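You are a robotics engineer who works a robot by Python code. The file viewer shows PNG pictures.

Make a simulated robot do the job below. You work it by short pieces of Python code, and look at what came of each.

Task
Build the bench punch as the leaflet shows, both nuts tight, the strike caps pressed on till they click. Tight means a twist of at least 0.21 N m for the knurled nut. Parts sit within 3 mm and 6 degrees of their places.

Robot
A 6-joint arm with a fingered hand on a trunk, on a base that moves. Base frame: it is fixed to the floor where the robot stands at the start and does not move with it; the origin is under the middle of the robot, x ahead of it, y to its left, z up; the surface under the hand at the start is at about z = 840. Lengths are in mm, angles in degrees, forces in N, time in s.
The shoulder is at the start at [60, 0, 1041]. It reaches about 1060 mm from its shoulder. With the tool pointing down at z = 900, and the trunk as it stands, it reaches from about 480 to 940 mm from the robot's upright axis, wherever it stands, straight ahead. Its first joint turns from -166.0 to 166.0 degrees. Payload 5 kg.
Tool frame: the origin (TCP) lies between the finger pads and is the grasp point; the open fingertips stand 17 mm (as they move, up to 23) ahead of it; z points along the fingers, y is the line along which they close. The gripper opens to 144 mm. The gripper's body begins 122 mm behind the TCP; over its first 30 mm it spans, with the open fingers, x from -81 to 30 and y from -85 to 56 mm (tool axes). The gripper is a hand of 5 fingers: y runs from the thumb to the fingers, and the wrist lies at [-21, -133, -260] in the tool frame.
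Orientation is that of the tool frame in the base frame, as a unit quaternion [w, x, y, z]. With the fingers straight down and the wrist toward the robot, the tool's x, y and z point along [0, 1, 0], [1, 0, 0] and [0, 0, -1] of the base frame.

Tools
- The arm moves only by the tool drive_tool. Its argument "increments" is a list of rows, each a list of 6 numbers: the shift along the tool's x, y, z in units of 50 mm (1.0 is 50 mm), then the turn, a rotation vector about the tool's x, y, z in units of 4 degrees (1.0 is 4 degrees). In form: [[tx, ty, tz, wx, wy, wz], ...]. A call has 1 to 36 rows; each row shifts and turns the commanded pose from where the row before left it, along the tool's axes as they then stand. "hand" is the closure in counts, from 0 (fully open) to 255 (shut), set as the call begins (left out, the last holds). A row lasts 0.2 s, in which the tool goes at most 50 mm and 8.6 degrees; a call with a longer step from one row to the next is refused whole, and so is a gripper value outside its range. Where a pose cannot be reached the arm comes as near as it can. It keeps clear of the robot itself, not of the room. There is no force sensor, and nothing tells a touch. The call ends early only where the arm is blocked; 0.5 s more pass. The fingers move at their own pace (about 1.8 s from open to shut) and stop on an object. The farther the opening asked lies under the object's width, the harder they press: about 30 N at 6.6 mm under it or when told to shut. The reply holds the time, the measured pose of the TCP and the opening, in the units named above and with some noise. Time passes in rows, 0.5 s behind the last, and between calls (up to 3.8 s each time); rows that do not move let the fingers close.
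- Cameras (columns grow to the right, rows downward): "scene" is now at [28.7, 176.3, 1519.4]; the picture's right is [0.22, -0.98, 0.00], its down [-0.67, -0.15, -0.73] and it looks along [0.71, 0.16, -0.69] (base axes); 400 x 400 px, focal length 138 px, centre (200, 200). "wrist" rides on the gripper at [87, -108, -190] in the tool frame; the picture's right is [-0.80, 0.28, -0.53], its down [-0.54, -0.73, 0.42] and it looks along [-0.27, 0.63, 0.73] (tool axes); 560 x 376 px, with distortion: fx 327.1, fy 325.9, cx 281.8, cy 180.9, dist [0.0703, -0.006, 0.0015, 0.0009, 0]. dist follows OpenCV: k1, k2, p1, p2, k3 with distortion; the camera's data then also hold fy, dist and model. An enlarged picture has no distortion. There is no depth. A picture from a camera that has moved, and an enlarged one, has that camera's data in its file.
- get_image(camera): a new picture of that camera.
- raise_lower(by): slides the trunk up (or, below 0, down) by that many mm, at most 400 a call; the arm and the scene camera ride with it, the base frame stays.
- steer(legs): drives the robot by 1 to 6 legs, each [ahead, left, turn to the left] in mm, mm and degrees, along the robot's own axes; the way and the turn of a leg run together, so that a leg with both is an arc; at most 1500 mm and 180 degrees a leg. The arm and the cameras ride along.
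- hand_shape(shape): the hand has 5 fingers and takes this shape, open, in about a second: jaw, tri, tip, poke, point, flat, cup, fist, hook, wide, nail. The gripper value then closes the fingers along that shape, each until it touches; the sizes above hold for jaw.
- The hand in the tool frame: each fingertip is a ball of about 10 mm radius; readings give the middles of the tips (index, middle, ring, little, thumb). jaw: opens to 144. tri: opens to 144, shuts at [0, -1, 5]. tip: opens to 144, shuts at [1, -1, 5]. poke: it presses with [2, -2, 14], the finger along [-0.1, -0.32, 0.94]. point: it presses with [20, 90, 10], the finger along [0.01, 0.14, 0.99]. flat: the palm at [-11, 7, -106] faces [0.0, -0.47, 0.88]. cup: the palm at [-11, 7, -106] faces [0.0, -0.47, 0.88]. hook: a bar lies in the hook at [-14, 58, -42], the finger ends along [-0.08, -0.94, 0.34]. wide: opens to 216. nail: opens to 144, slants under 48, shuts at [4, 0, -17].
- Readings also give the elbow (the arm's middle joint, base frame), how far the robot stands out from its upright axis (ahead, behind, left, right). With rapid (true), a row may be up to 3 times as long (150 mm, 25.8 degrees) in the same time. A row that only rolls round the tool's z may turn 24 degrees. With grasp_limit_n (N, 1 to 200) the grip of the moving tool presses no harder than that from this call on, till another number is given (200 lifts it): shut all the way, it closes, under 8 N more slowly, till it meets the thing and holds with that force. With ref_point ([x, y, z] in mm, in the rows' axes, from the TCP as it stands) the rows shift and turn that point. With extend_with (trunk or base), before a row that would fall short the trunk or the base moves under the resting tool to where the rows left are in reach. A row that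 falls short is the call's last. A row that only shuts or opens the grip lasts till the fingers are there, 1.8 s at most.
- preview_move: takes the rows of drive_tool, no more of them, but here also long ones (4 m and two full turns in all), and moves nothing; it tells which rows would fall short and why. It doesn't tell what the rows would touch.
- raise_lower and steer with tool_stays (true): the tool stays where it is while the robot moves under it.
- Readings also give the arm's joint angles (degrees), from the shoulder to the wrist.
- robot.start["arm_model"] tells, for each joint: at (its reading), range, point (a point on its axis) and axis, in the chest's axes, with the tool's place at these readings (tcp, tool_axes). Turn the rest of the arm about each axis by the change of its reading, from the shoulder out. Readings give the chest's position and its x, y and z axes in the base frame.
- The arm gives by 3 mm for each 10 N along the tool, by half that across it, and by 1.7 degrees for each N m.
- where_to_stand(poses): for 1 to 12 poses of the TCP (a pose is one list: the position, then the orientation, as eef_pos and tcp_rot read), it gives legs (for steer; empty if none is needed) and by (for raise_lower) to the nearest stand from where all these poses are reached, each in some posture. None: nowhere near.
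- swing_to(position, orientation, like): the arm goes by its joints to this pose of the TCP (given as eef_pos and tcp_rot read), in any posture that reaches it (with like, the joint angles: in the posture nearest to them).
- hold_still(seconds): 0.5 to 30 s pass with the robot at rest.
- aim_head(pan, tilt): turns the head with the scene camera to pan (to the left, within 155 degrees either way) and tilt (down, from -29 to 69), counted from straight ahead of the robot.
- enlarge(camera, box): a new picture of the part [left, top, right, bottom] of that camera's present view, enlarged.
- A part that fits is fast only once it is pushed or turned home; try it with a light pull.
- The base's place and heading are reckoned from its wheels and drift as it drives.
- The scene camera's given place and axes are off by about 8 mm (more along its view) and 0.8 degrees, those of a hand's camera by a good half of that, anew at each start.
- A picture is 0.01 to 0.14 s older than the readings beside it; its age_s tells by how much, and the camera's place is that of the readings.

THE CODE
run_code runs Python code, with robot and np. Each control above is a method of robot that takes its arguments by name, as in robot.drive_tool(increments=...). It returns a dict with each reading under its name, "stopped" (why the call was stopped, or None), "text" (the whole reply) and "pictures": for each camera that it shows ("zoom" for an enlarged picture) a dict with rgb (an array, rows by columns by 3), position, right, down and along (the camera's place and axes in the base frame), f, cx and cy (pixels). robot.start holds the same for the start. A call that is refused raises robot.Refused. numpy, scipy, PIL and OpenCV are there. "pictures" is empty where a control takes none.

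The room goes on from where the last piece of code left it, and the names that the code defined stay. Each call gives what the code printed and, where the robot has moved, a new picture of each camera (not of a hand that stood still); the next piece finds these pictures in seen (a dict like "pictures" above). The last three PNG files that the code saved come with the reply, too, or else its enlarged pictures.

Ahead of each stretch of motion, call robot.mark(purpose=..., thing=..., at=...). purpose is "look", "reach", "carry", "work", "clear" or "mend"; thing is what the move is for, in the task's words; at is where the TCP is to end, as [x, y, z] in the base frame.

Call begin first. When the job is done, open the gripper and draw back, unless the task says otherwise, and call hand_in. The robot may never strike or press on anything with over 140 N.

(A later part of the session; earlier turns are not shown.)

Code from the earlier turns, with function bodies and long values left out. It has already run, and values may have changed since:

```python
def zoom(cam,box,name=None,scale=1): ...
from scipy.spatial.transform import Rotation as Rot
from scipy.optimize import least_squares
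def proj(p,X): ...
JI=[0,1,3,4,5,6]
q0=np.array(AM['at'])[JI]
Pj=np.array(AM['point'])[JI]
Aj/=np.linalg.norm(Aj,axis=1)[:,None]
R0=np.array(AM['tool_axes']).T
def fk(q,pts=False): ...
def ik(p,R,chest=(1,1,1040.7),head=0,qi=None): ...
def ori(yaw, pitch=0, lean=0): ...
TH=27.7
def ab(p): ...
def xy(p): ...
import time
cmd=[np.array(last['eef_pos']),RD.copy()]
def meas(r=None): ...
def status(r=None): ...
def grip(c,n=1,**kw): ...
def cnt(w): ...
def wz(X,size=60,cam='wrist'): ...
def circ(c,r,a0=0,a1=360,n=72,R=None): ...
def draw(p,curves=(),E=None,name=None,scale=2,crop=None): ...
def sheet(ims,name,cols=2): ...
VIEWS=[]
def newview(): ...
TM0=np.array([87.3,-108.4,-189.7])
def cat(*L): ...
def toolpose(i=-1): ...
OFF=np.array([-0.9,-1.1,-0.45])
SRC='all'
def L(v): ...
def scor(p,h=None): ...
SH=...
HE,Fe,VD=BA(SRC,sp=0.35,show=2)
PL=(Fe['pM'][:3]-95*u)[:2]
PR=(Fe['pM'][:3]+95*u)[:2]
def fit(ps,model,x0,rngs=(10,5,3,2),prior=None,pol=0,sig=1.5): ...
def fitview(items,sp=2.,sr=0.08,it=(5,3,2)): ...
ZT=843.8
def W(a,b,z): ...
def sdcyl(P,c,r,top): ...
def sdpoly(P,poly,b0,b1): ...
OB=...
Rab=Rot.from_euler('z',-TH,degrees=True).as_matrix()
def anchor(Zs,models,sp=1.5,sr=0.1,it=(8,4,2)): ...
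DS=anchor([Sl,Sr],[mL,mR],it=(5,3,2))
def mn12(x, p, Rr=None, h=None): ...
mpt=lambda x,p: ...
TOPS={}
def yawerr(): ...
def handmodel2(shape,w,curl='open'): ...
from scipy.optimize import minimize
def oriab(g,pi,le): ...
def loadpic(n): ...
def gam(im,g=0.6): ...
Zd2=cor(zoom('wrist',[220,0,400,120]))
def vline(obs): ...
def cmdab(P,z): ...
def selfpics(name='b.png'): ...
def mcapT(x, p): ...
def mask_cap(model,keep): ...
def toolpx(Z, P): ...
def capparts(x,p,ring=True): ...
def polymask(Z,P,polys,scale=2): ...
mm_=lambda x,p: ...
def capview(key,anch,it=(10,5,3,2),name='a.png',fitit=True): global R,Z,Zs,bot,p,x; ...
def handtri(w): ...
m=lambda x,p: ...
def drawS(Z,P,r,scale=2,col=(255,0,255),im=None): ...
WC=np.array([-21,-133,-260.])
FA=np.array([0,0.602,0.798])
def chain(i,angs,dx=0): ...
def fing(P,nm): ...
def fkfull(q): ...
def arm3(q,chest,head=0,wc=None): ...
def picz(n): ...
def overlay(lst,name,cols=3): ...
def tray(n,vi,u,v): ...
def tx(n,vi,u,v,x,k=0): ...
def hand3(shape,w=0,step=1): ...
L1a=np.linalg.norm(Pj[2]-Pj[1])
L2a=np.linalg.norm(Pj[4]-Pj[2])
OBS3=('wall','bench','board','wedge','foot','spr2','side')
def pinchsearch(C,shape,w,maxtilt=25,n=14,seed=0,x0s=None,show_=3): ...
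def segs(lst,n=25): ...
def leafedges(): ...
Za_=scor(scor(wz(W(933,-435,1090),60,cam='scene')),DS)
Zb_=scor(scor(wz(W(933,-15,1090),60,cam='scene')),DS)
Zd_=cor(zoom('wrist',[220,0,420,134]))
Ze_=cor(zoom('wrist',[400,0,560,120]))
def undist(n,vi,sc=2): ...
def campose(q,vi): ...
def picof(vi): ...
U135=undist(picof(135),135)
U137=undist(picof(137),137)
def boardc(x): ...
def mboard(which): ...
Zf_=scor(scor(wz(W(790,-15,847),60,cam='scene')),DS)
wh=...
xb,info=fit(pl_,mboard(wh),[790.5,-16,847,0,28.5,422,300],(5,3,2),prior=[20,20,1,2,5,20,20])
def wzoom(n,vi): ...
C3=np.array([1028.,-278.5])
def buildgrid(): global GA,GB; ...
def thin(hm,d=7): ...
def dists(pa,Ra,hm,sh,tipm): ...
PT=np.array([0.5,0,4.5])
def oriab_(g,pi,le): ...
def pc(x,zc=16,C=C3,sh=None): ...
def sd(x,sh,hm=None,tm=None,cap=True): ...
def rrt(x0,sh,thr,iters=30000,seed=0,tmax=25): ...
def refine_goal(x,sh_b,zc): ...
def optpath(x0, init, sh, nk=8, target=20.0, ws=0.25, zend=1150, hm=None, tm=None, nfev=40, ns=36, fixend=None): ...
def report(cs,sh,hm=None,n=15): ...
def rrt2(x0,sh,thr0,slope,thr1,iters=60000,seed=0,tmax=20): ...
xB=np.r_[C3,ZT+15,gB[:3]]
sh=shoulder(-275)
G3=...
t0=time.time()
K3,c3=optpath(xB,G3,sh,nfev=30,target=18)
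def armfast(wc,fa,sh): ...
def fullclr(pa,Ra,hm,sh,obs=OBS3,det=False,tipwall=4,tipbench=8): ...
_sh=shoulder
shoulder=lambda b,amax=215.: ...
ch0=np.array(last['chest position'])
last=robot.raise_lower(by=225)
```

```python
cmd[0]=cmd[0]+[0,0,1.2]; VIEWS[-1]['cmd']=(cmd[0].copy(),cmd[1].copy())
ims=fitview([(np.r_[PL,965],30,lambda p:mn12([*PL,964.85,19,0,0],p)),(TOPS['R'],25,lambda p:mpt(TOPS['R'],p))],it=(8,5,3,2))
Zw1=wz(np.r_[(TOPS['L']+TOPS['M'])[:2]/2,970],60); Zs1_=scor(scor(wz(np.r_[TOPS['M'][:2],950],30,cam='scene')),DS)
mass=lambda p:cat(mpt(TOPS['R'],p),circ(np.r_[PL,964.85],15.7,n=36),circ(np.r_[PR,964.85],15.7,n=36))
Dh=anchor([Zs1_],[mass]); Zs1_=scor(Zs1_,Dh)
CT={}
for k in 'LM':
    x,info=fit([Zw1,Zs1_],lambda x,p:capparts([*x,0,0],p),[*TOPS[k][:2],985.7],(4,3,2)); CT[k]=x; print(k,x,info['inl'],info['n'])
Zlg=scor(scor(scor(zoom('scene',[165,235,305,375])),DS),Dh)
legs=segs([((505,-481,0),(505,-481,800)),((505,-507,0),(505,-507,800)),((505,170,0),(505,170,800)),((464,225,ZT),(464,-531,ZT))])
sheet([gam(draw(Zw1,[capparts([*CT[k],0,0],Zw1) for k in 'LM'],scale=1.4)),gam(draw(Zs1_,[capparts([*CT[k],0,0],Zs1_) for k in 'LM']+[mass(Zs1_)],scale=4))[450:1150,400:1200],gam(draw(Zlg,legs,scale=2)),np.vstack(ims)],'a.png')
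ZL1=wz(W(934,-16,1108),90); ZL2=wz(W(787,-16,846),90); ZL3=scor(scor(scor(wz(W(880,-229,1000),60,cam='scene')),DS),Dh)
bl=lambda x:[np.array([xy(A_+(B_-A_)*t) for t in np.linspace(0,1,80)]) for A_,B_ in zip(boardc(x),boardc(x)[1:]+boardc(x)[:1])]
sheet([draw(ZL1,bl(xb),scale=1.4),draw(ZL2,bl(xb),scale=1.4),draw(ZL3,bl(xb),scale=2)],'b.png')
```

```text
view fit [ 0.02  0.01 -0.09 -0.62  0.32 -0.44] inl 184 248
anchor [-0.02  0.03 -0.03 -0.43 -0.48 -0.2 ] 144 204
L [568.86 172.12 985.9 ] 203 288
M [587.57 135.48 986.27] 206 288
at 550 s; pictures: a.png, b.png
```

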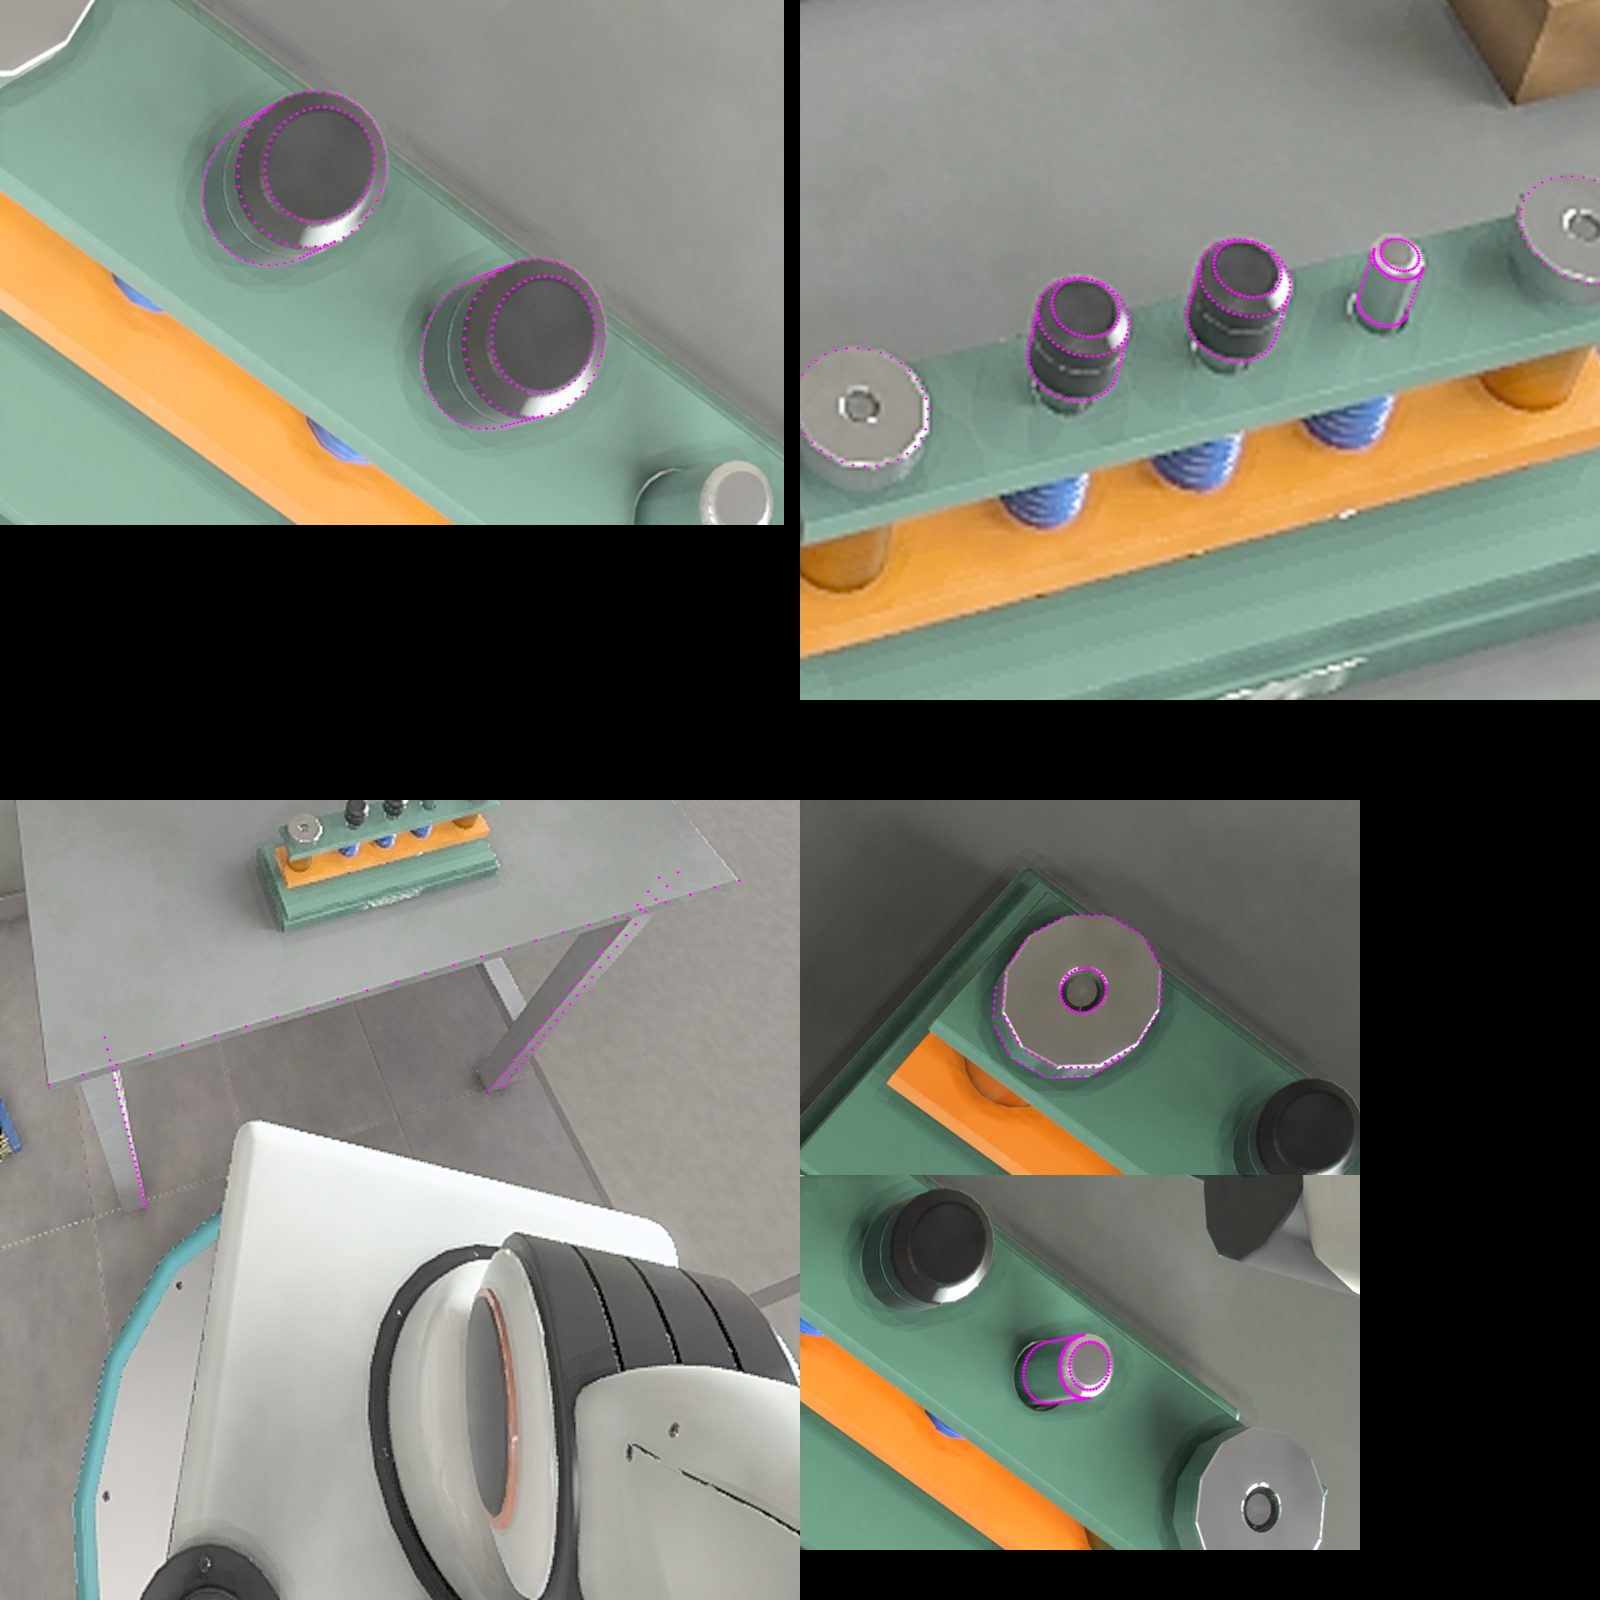

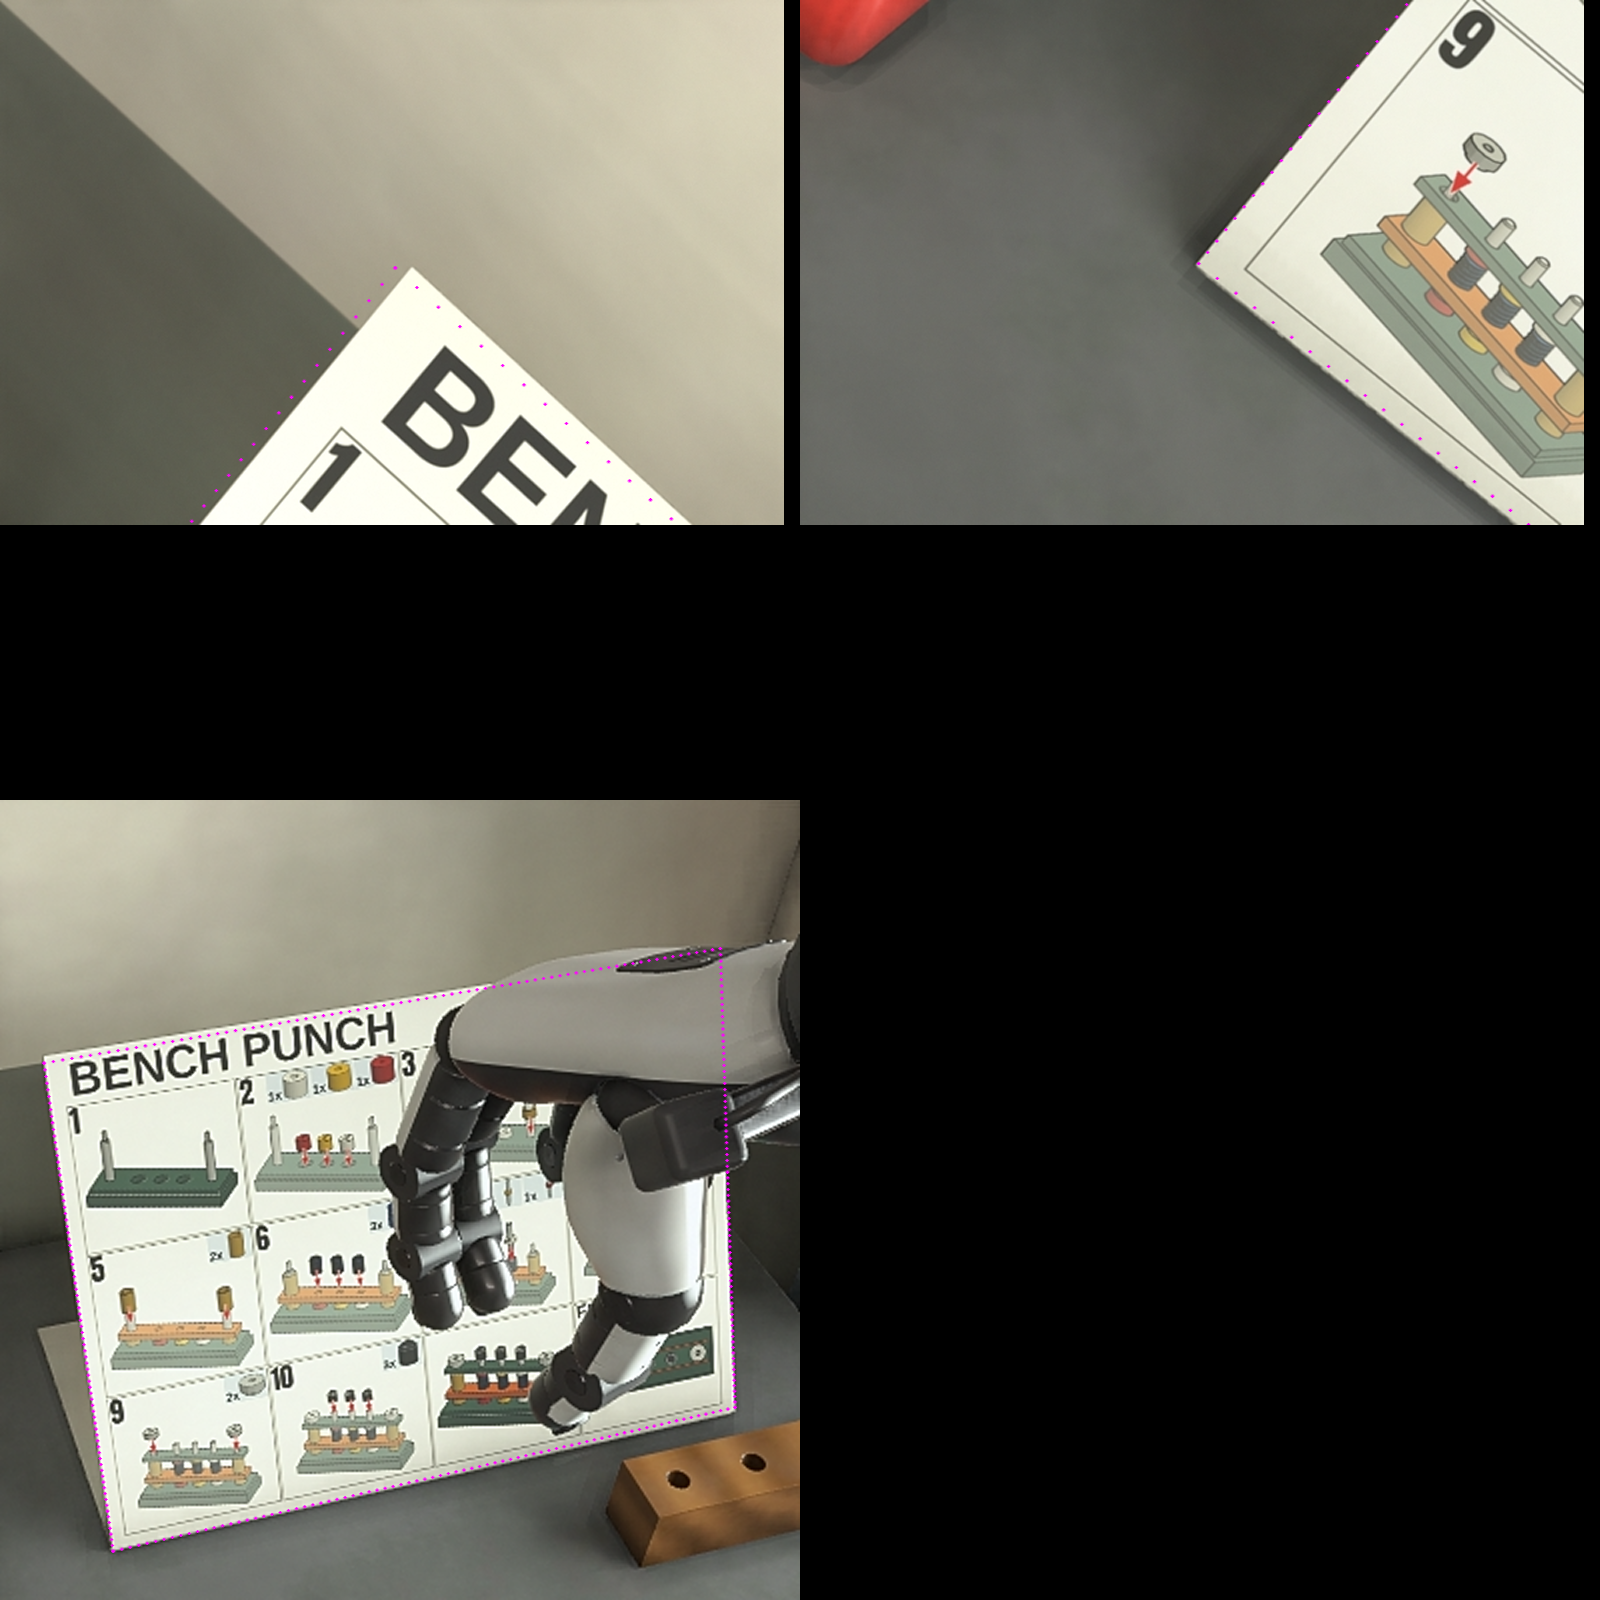

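```python
pl_=[Za_,Zb_,Zd_,Ze_,Zd2,U135,U137,Zf_,ZL1,ZL2,ZL3]
wh.update({id(ZL1):[(3,.01,.12),(2,.92,.995)],id(ZL2):[(3,.85,.99)],id(ZL3):[(3,.02,.98),(2,.45,.98),(1,.02,.4)]})
wh[id(Zd_)]=[(3,.45,.98)]; wh[id(Zd2)]=[(1,.03,.3)]; wh[id(U135)]=[(1,.3,.5)]; wh[id(U137)]=[(3,.7,.98),(2,.02,.3),(1,.93,.99)]; wh[id(Zf_)]=[(3,.3,.98)]
for a0 in (786,):
    xb,info=fit(pl_,mboard(wh),[a0,-17,846,0,29.5,424,302],(12,8,5,3,2),prior=[1.5,20,.5,2,5,20,20]); print(xb,info['inl'],info['n'],info['med']); print(np.array(boardc(xb)).round(1))
for Z_,(e,n,ok) in zip(pl_,info['E']):
    r_=((proj(Z_,mboard(wh)(xb,Z_)[0])-e)*n).sum(1); print([round(float(np.median(r_[i:i+25])),1) for i in range(0,len(r_),25)],end=' ')
ax0=np.array(last['robot x, y, heading']); D_=xy((210,-295))-ax0[:2]; th=TH-ax0[2]
v_=Rot.from_euler('z',-(ax0[2]+th/2),degrees=True).apply(np.r_[D_,0])[:2]/np.sinc(np.radians(th/2)/np.pi); print(v_,th)
```

```text
[783.55 -16.7  846.16  -0.32  29.86 420.72 303.24] 239 450 0.3266277127859711
[[ 783.5  -16.7  846.2]
 [ 781.2 -437.4  846.2]
 [ 932.1 -438.3 1109.2]
 [ 934.5  -17.6 1109.2]]
[1.6, -2.3] [-2.2, -1.4] [-0.3] [2.5] [-0.2] [0.1] [0.2, -0.0, -0.0] [-1.2] [-0.0, 0.1] [0.2] [-1.1, -1.3, 1.7] [ 165.86 -266.18] 27.9
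at 550 s; pictures: none, as the robot has not moved
```

```python
robot.mark(purpose='reach',thing='strike cap behind the leaflet',at=L(W(1028,-278.5,859)))
pre=dict(last); cmd_pre=(cmd[0].copy(),cmd[1].copy())
last=robot.steer(legs=[[float(v_[0]),float(v_[1]),float(th)]])
print(last['text']); print(ab(last['robot x, y, heading'][:2]))
```

```text
time_s: 551.9
eef_pos: [681.2, 162.8, 1210.7]
tcp_rot: [-0.023, 0.209, 0.978, 0.003]
width: 39.6
shape: tri
fingertips: [[12.3, 29.5, 5.1], [-12.0, 28.6, 5.2], [-34.9, -9.9, -78.7], [-51.5, -11.7, -86.7], [-0.1, -30.7, 4.8]]
joint angles: [-1.7, -20.2, 0.0, 122.6, 13.0, 60.2, -64.3]
elbow: [304.8, -176.1, 1520.2]
trunk travel left (down, up): [-584.0, 6.0]
robot x, y, heading: [325.7, -162.6, 28.4]
stands out: [551.0, 319.0, 319.0, 319.0]
chest position: [324.5, -161.3, 1175.6]
chest axes: [[0.8808, 0.4735, -0.0001], [-0.4735, 0.8808, -0.0008], [-0.0003, 0.0008, 1.0]]
head pan, tilt: [12.5, 43.2]
[ 212.79 -295.36]
at 552 s; pictures: scene, wrist
```

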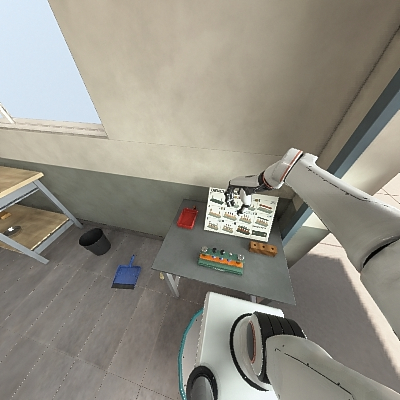

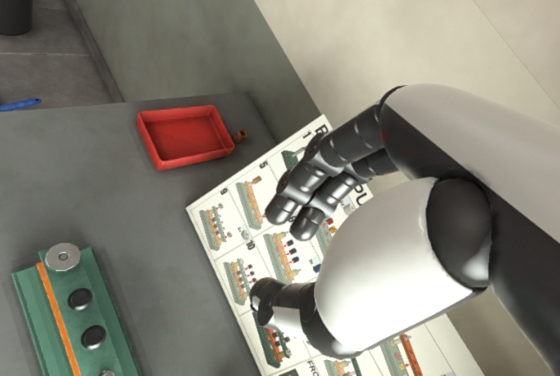

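```python
def chestT(r): 
    A=np.array(r['chest axes']); return np.array(r['chest position']),np.degrees(np.arctan2(A[0,1]-A[1,0],A[0,0]+A[1,1]))
c0_,h0_=chestT(pre); c1_,h1_=chestT(last); print(c0_,h0_,c1_,h1_)
dR=Rot.from_euler('z',h1_-h0_,degrees=True).as_matrix()
cmd[0]=np.r_[(c1_+dR@(cmd_pre[0]-c0_))[:2],cmd_pre[0][2]]; cmd[1]=dR@cmd_pre[1]
OFF0,SH0,DS0=OFF.copy(),SH.copy(),DS.copy()
OFF=dR@OFF0; SH=np.r_[dR@SH0[:3],dR@SH0[3:]]; DS=np.r_[dR@(DS0+Dh)[:3],dR@(DS0+Dh)[3:]]
CH=c1_.copy(); HEAD=h1_
newview(); status()
def bedge(lst,n=25):
    c=[xy(v) for v in boardc(xb)]; Ps=[];Ts=[]
    for k,t0_,t1_ in lst:
        A_,B_=c[k],c[(k+1)%4]; t=np.linspace(t0_,t1_,n)[:,None]; Ps.append(A_+(B_-A_)*t); Ts.append(np.tile((B_-A_)/np.linalg.norm(B_-A_),(n,1)))
    return np.vstack(Ps),np.vstack(Ts)
items=[(np.r_[PL,965],40,lambda p:mn12([*PL,964.85,19,0,0],p)),(CT['M'],40,lambda p:capparts([*CT['M'],0,0],p)),(W(934,-17,1109),90,lambda p:bedge([(3,.01,.12),(2,.94,.995)])),(W(784,-17,846),90,lambda p:bedge([(3,.85,.99)]))]
Zs_=[wz(c,s) for c,s,m in items]
Zsc=[scor(scor(wz(c,40,cam='scene')),DS) for c in (np.r_[TOPS['M'][:2],950],W(880,-229,1000))]
sheet([draw(Z_,[m(Z_)],scale=1.4) for Z_,(c,s,m) in zip(Zs_,items)]+[draw(Zsc[0],[mass(Zsc[0])],scale=2),draw(Zsc[1],bl(xb),scale=2)],'a.png')
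```

```text
[ 101.4   54.1 1175.2] -0.022918310582923086 [ 324.5 -161.3 1175.6] 28.26156232190447
view 147 cam in tool [  87.54 -108.92 -190.35] drot [-0.14  0.11  0.06]
t 551.9 pos [ 681.2  162.8 1210.7] meas-cmd [ 0.97 -1.55  0.03] rot [ 0.26 -0.09 -0.12] w 39.6 stop None
at 552 s; pictures: none, as the robot has not moved
```

View /workdir/runs/start0/a.png

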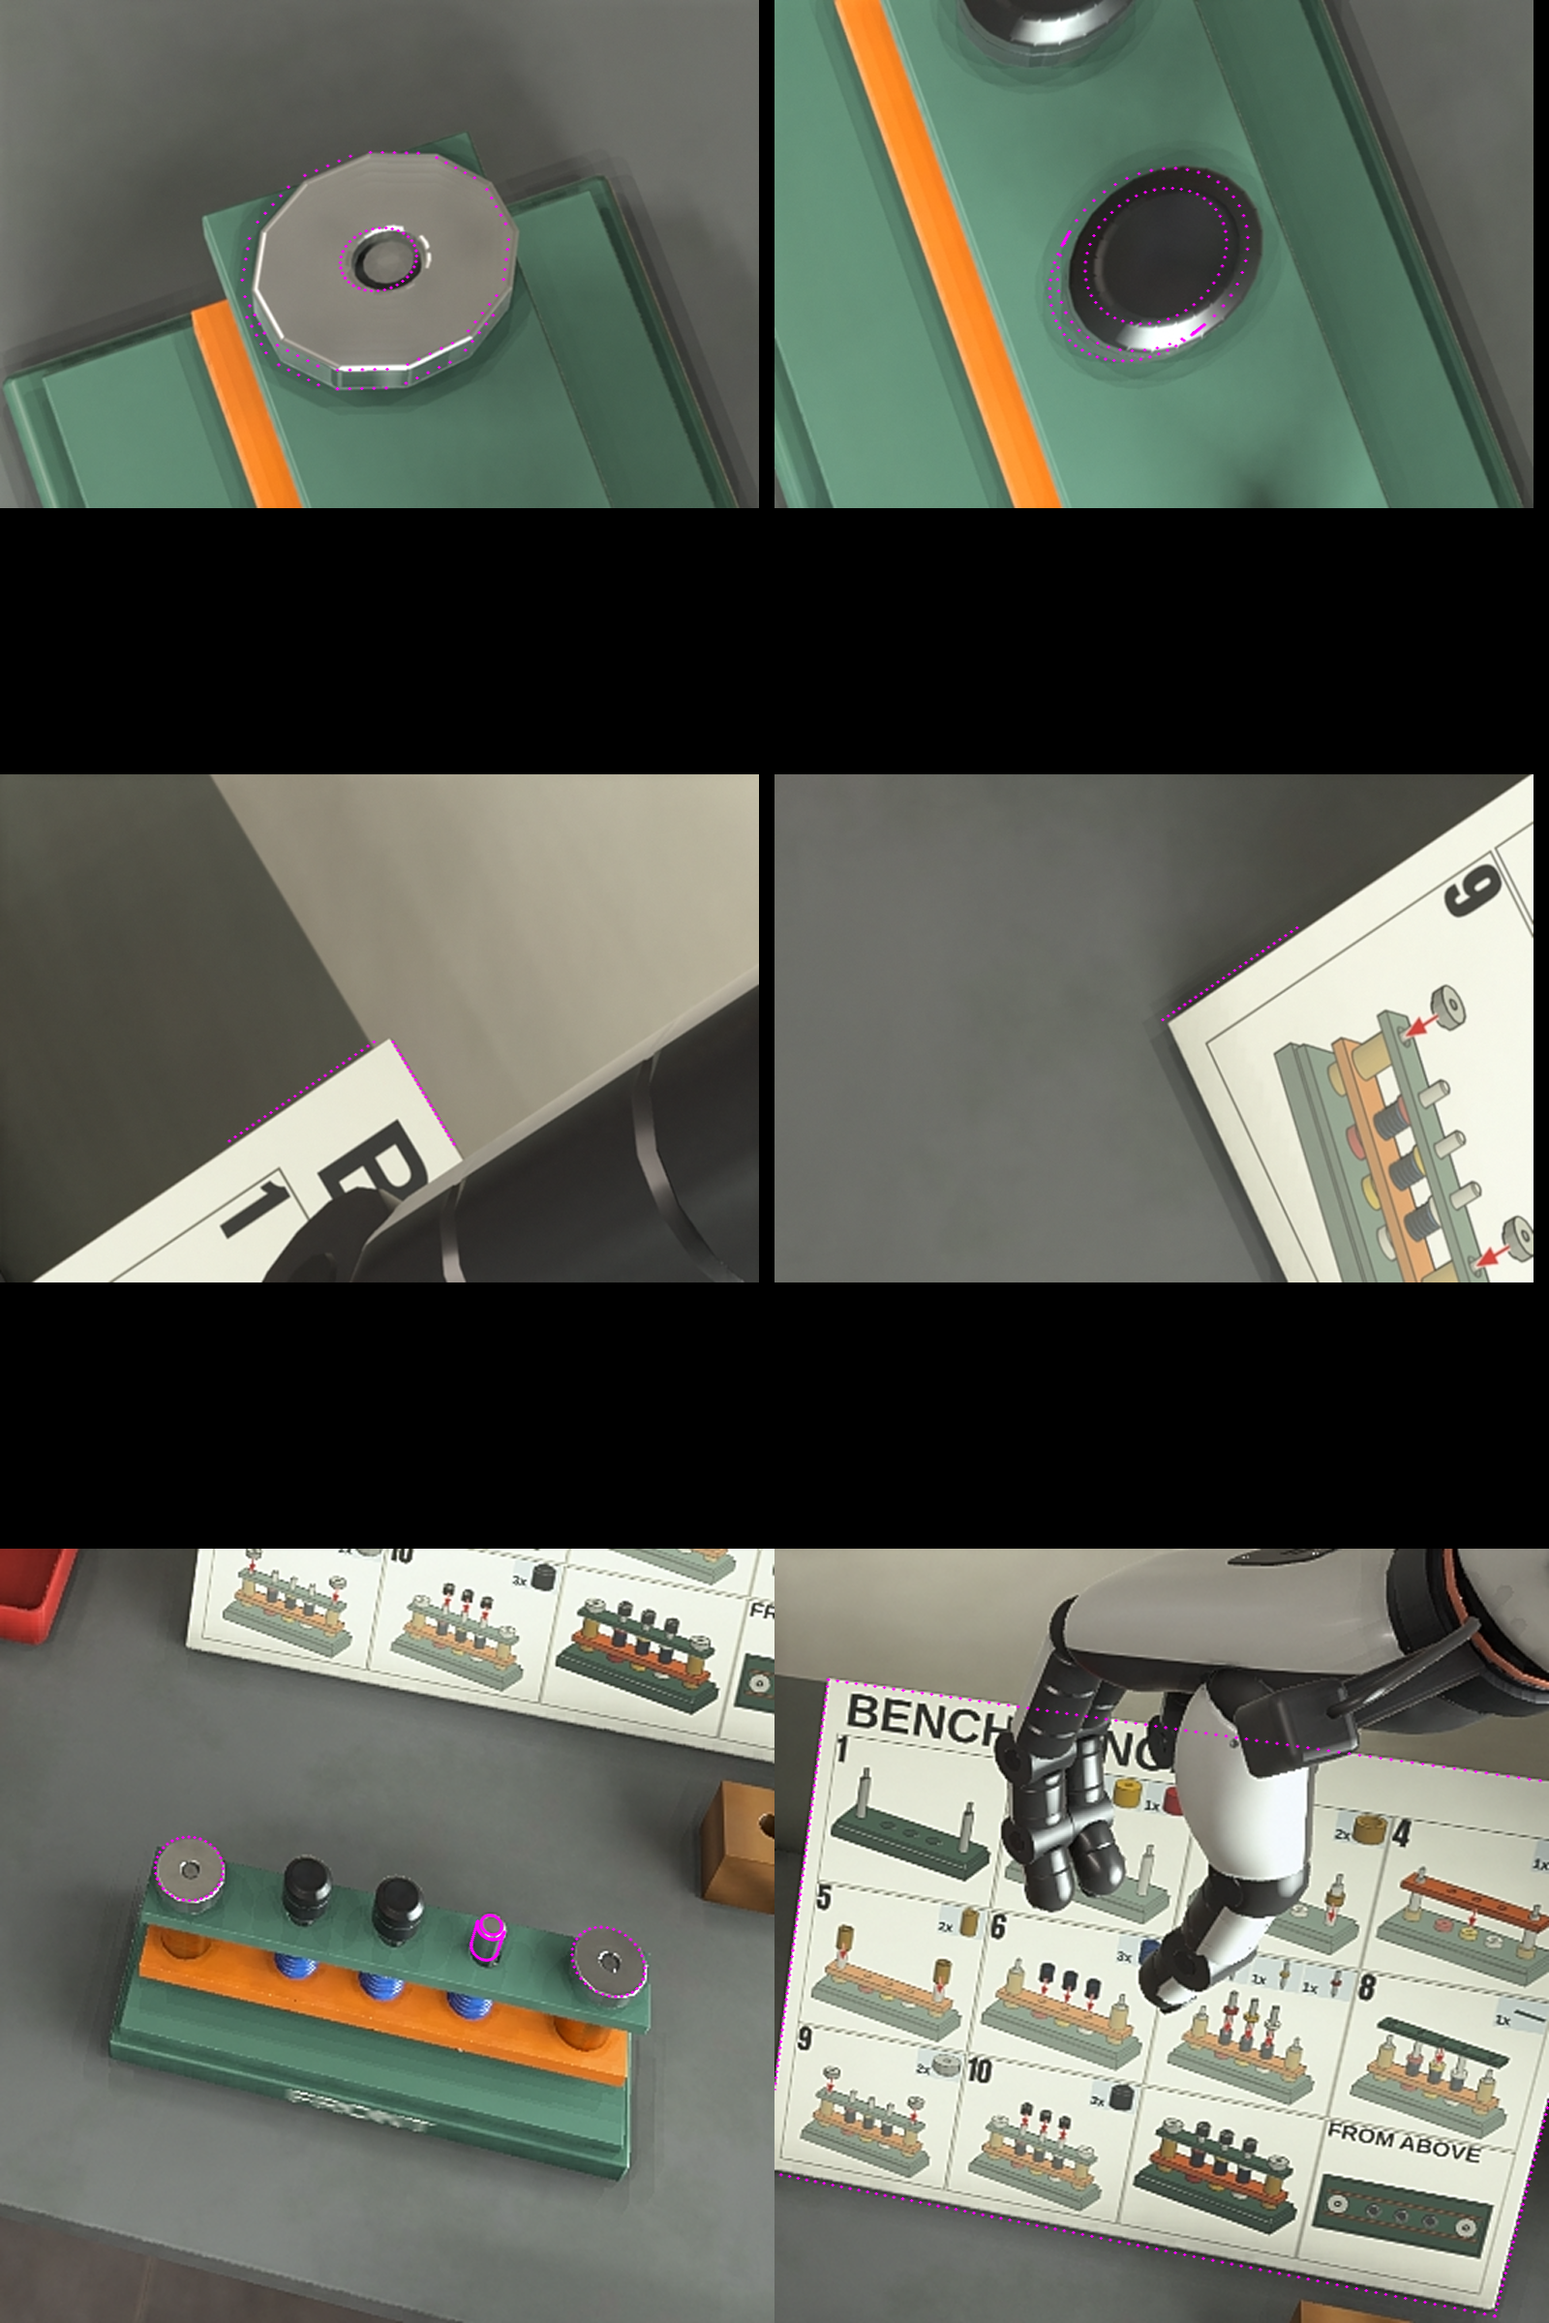

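```python
fitview(items,sp=3,sr=0.15,it=(12,8,5,3,2))
print('tool-cmd',toolpose()[0]-cmd[0]-OFF, 'rot',np.degrees(Rot.from_matrix(toolpose()[1]@cmd[1].T).as_rotvec()))
Zsc.append(scor(scor(wz(W(934,-438,1050),40,cam='scene')),DS))
D2=anchor(Zsc,[lambda p:cat(mass(p),capparts([*CT['M'],0,0],p),capparts([*CT['L'],0,0],p)),lambda p:bedge([(3,.02,.7),(2,.75,.98),(1,.02,.4)]),lambda p:bedge([(1,.3,.98),(2,.02,.25)])],sp=3,sr=0.2)
DS=DS+D2
OB['board']=lambda P:sdpoly(P,[(783,845),(789,843),(938.5,1106.5),(933.5,1109.5)],-16,-439)
OB['wedge']=lambda P:sdpoly(P,[(789,843),(968,843),(907,1053)],-98.5,-357.5)
OB['capLL']=lambda P:sdcyl(P,ab(TOPS['L'][:2]),11,986)
buildgrid()
SHO=ab(CH+Rot.from_euler('z',HEAD,degrees=True).apply(Pj[1])); print(SHO)
def fB(y): return -pc(np.r_[y,0],15,sh=SHO)+3*max(0,abs(np.degrees(np.arcsin(oriab_(*y)[2,1])))-12)
r=minimize(fB,[119.5,-7.9,21.8],method='Nelder-Mead',options=dict(maxfev=400,initial_simplex=np.array([119.5,-7.9,21.8])+np.r_[np.zeros((1,3)),np.diag([2,2,2])])); print(r.x,r.fun)
xB=np.r_[C3,ZT+15,r.x]
K3,c3=optpath(xB,c3(np.linspace(0,1,30)),SHO,nfev=20,target=18); report(c3,SHO,n=15)
q=np.array(last['joint angles'])[JI]
for t in np.linspace(1,0,8):
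    x_=c3(t); R_=ori(TH+x_[3],x_[4],x_[5]); q,e=ik(W(*x_[:3])-R_@PT,R_,CH,HEAD,qi=q); print(q.round(),round(e,1))
```

```text
view fit [ 0.12 -0.05  0.03 -1.58 -1.    0.37] inl 240 322
tool-cmd [-1.08 -0.83  0.93] rot [ 0.24 -0.03 -0.03]
anchor [-0.03  0.05 -0.22  0.03  2.54  0.6 ] 462 589
[ 271.93 -293.67 1175.9 ]
[119.58  -8.41  21.52] -5.086143493652344
[1028. -278.  859.  120.   -8.   22.] wr [1002. -400. 1128.] {'wall': (5.1, 'wrist'), 'bench': (8.8, 'itip'), 'board': (5.0, 'cam'), 'wedge': (5.1, 'index')} 0
[1022. -288.  868.  116.   -5.   21.] wr [ 999. -421. 1133.] {'wall': (7.0, 'wrist'), 'board': (6.4, 'cam'), 'wedge': (7.0, 'index')} 0
[1016. -296.  880.  111.    0.   21.] wr [ 997. -446. 1135.] {'wall': (9.5, 'wrist'), 'board': (7.9, 'arm'), 'wedge': (10.4, 'index')} 0
[1009. -299.  895.  106.    7.   20.] wr [ 992. -475. 1134.] {'wall': (13.6, 'curl'), 'board': (11.2, 'arm'), 'wedge': (14.5, 'palm')} 0
[1003. -299.  913.  102.   13.   19.] wr [ 988. -494. 1136.] {'wall': (16.9, 'curl'), 'board': (20.3, 'neck'), 'wedge': (18.2, 'palm')} 0
[ 998. -299.  931.   99.   15.   17.] wr [ 988. -500. 1149.] {'wall': (17.4, 'curl'), 'board': (20.0, 'neck'), 'side': (21.0, 'wrist')} 0
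[ 998. -300.  952.   98.   14.   14.] wr [ 993. -495. 1175.] {'wall': (13.6, 'wrist'), 'board': (13.4, 'palm')} 0
[ 998. -301.  973.   97.   11.   11.] wr [ 995. -486. 1206.] {'wall': (8.6, 'palm'), 'board': (8.0, 'palm')} 0
[ 996. -301.  996.   94.   10.   10.] wr [ 988. -480. 1232.] {'wall': (8.5, 'palm'), 'board': (7.3, 'palm')} 0
[ 995. -300. 1019.   92.   10.   12.] wr [ 973. -477. 1256.] {'wall': (12.2, 'curl'), 'board': (12.9, 'index')} 0
[ 996. -300. 1044.   91.   10.   16.] wr [ 954. -476. 1279.] {'wall': (16.0, 'curl'), 'board': (17.2, 'index')} 0
[ 997. -300. 1069.   91.    9.   20.] wr [ 937. -473. 1303.] {'wall': (20.9, 'curl'), 'board': (21.9, 'index')} 0
[ 996. -300. 1095.   91.    8.   23.] wr [ 922. -468. 1328.] {'wall': (26.4, 'curl'), 'side': (23.4, 'wrist')} 0
[ 993. -300. 1122.   90.    6.   26.] wr [ 906. -462. 1355.] {'side': (22.6, 'wrist')} 0
[ 990. -300. 1150.   90.    5.   28.] wr [ 891. -456. 1382.] {'side': (25.7, 'wrist')} 0
[  15.   34.   70.   27.   84. -156.] 0.0
[  16.   43.   64.   25.   89. -157.] 0.0
[  16.   52.   55.   21.   95. -154.] 0.0
[  15.   63.   42.   14.  105. -154.] 0.0
[  16.   70.   38.   16.  108. -164.] 0.0
[  16.   72.   40.   18.  104. -171.] 0.0
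[  12.   71.   42.   14.   94. -171.] 0.0
[   9.   70.   43.   12.   87. -172.] 0.1
at 552 s; pictures: 1379_zoom.png, 1380_zoom.png, 1381_zoom.png
```

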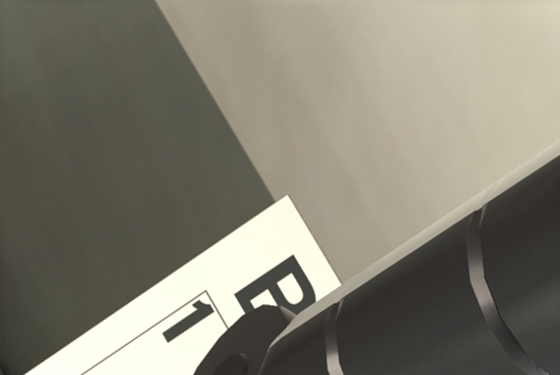

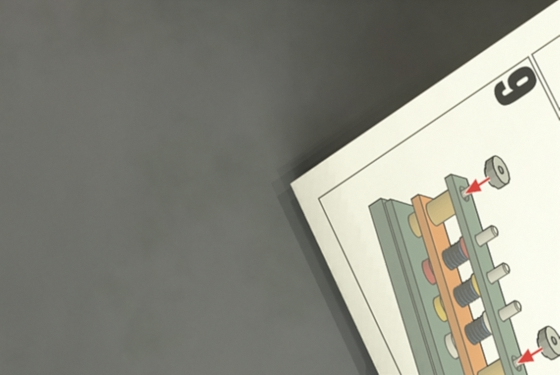

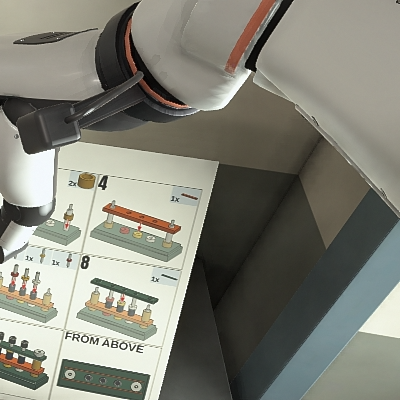

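```python
def iks(p,R,chest=None,head=None):
    out=[]
    for q4,q5,q6 in ((0,60,-100),(0,60,100),(100,-80,0),(-100,-80,0),(120,-80,-120),(-120,80,120),(140,80,-60),(60,-80,120)):
        Rz=Rot.from_euler('z',HEAD if head is None else head,degrees=True).as_matrix(); pl=Rz.T@(np.array(p,float)-(CH if chest is None else chest)); Rl=Rz.T@R
        def f(q):
            a,B=fk(q); return np.r_[a-pl,300*Rot.from_matrix(Rl.T@B).as_rotvec()]
        s=least_squares(f,[10,50,60,q4,q5,q6]); q=(s.x+180)%360-180
        if np.linalg.norm(s.fun)<0.5 and q[2]>10 and not any(abs(q-o).max()<2 for o in out): out.append(q)
    return sorted(out,key=lambda q:-q[4])
xA=np.r_[C3,ZT+16,100.5,17.7,31]
for x_ in [c3(t) for t in (1,.7,.5,.3,.15,0)]+[xA]:
    R_=ori(TH+x_[3],x_[4],x_[5]); print(x_.round(),[q.round() for q in iks(W(*x_[:3])-R_@PT,R_)])
print(last['joint angles']); print([q.round() for q in iks(*meas())])
```

```text
[ 990. -300. 1150.   90.    5.   28.] [array([  15.,   34.,   70.,   27.,   84., -156.]), array([  15.,   34.,   70., -105.,  -84.,   73.])]
[ 996. -300. 1039.   91.   10.   15.] [array([  15.,   53.,   54.,   20.,   96., -154.]), array([  15.,   53.,   54., -101.,  -96.,   85.])]
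[ 998. -301.  973.   97.   11.   11.] [array([  15.,   68.,   37.,   13.,  108., -158.]), array([  15.,   68.,   37.,  -97., -108.,   91.])]
[1002. -299.  916.  101.   13.   18.] [array([  16.,   72.,   40.,   19.,  104., -170.]), array([  16.,   72.,   40.,  -96., -104.,   75.])]
[1015. -296.  881.  111.    1.   21.] [array([  13.,   71.,   41.,   14.,   95., -171.]), array([  13.,   71.,   41., -109.,  -95.,   66.])]
[1028. -278.  859.  120.   -8.   22.] [array([   9.,   70.,   43.,   12.,   87., -172.]), array([   9.,   70.,   43., -118.,  -87.,   59.])]
[1028. -278.  860.  100.   18.   31.] [array([ 17.,  78.,  40.,  31.,  98., 176.]), array([ 17.,  78.,  40., -89., -98.,  56.])]
[-1.7, -20.2, 0.0, 122.6, 13.0, 60.2, -64.3]
[array([ -2., -20., 123.,  13.,  60., -64.]), array([  -2.,  -20.,  123., -135.,  -60.,  148.])]
at 552 s; pictures: none, as the robot has not moved
```

```python
BR=[1]
X6=R0.T@Aj[4]; X6=X6-FA*(X6@FA); X6/=np.linalg.norm(X6)   # joint-5 axis in the tool frame at the start readings
_rr=np.radians(np.arange(0,360,15)); _cs=np.c_[np.cos(_rr),np.sin(_rr)]
def cr(a,b): return np.array([a[1]*b[2]-a[2]*b[1],a[2]*b[0]-a[0]*b[2],a[0]*b[1]-a[1]*b[0]])
def wristgeo(wc,fa,sh):
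    d=wc-sh; D=np.linalg.norm(d); over=max(0,D-(L1a+L2a-10)); Dc=min(D,L1a+L2a-10); u=d/D
    v=np.array([0,0,1.])-u*u[2]; v/=np.linalg.norm(v); s=(Dc*Dc+L1a**2-L2a**2)/(2*Dc); E=sh+u*(s+over)+v*np.sqrt(max(L1a**2-s*s,0))
    e=(wc-E)/np.linalg.norm(wc-E); up=np.array([0,0,1.])-e*e[2]; up/=np.linalg.norm(up); f=e*np.cos(0.095)-up*np.sin(0.095)
    c=max(f@fa,-0.49); n=cr(f,fa); n/=max(1e-6,np.linalg.norm(n)); al=0.5/(1+c); a5=al*(f+fa)+BR[0]*np.sqrt(max(0,1-al*al*(2+2*c)))*n
    return f,a5/np.linalg.norm(a5),over
def armfast(wc,fa,sh):
    f,a5,over=wristgeo(wc,fa,sh); u=cr(a5,f); u/=np.linalg.norm(u); ring=wc+39.5*(_cs@np.array([u,cr(a5,u)]))
    t=np.array([35,50,65,80,100,130,160,200,240,280.])
    P=np.r_[ring+25*a5,ring-25*a5,wc-t[:,None]*f]; r=np.r_[np.full(48,10.),[41,40,40,39,39,39,40,42,44,46]]
    return P,r,over,np.degrees(np.arccos(np.clip(f@fa,-1,1)))
def j6of(pa,Ra,sh):
    fa=Ra@FA; f,a5,_=wristgeo(pa+Ra@WC,fa,sh); v=Ra.T@a5; v=v-FA*(v@FA)
    return (q0[5]+np.degrees(np.arctan2(cr(v,X6)@FA,v@X6))+180)%360-180
for b_ in (1,-1):
    BR[0]=b_; Ra=oriab_(*xB[3:]); print(b_,j6of(xB[:3]-Ra@PT,Ra,SHO))
# check against pictures
ims=[]
for n,vi in ((1249,135),(1346,145),(1319,142),(711,72),(690,71),(1084,115)):
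    Z_=picz(n) if False else None
    j=loadpic(n)['zoom']; j={k:np.array(v) if isinstance(v,list) else v for k,v in j.items()}; Z_=scor(scor(j,SH0),DS0); Z_['rgb']=gam(Z_['rgb'],0.9)
    p_,R_=toolpose(vi); BR[0]=1; A,ra,_,_=armfast(ab(p_+R_@WC),Rab@R_@FA,ab(np.array([101.6,54.6,950.8])+Pj[1]))
    ims.append(drawS(Z_,np.array([xy(v) for v in A]),ra,col=(0,120,255)))
sheet(ims,'a.png',3)
```

```text
1 -172.0894589277142
-1 58.44974660220197
at 552 s; pictures: none, as the robot has not moved
```

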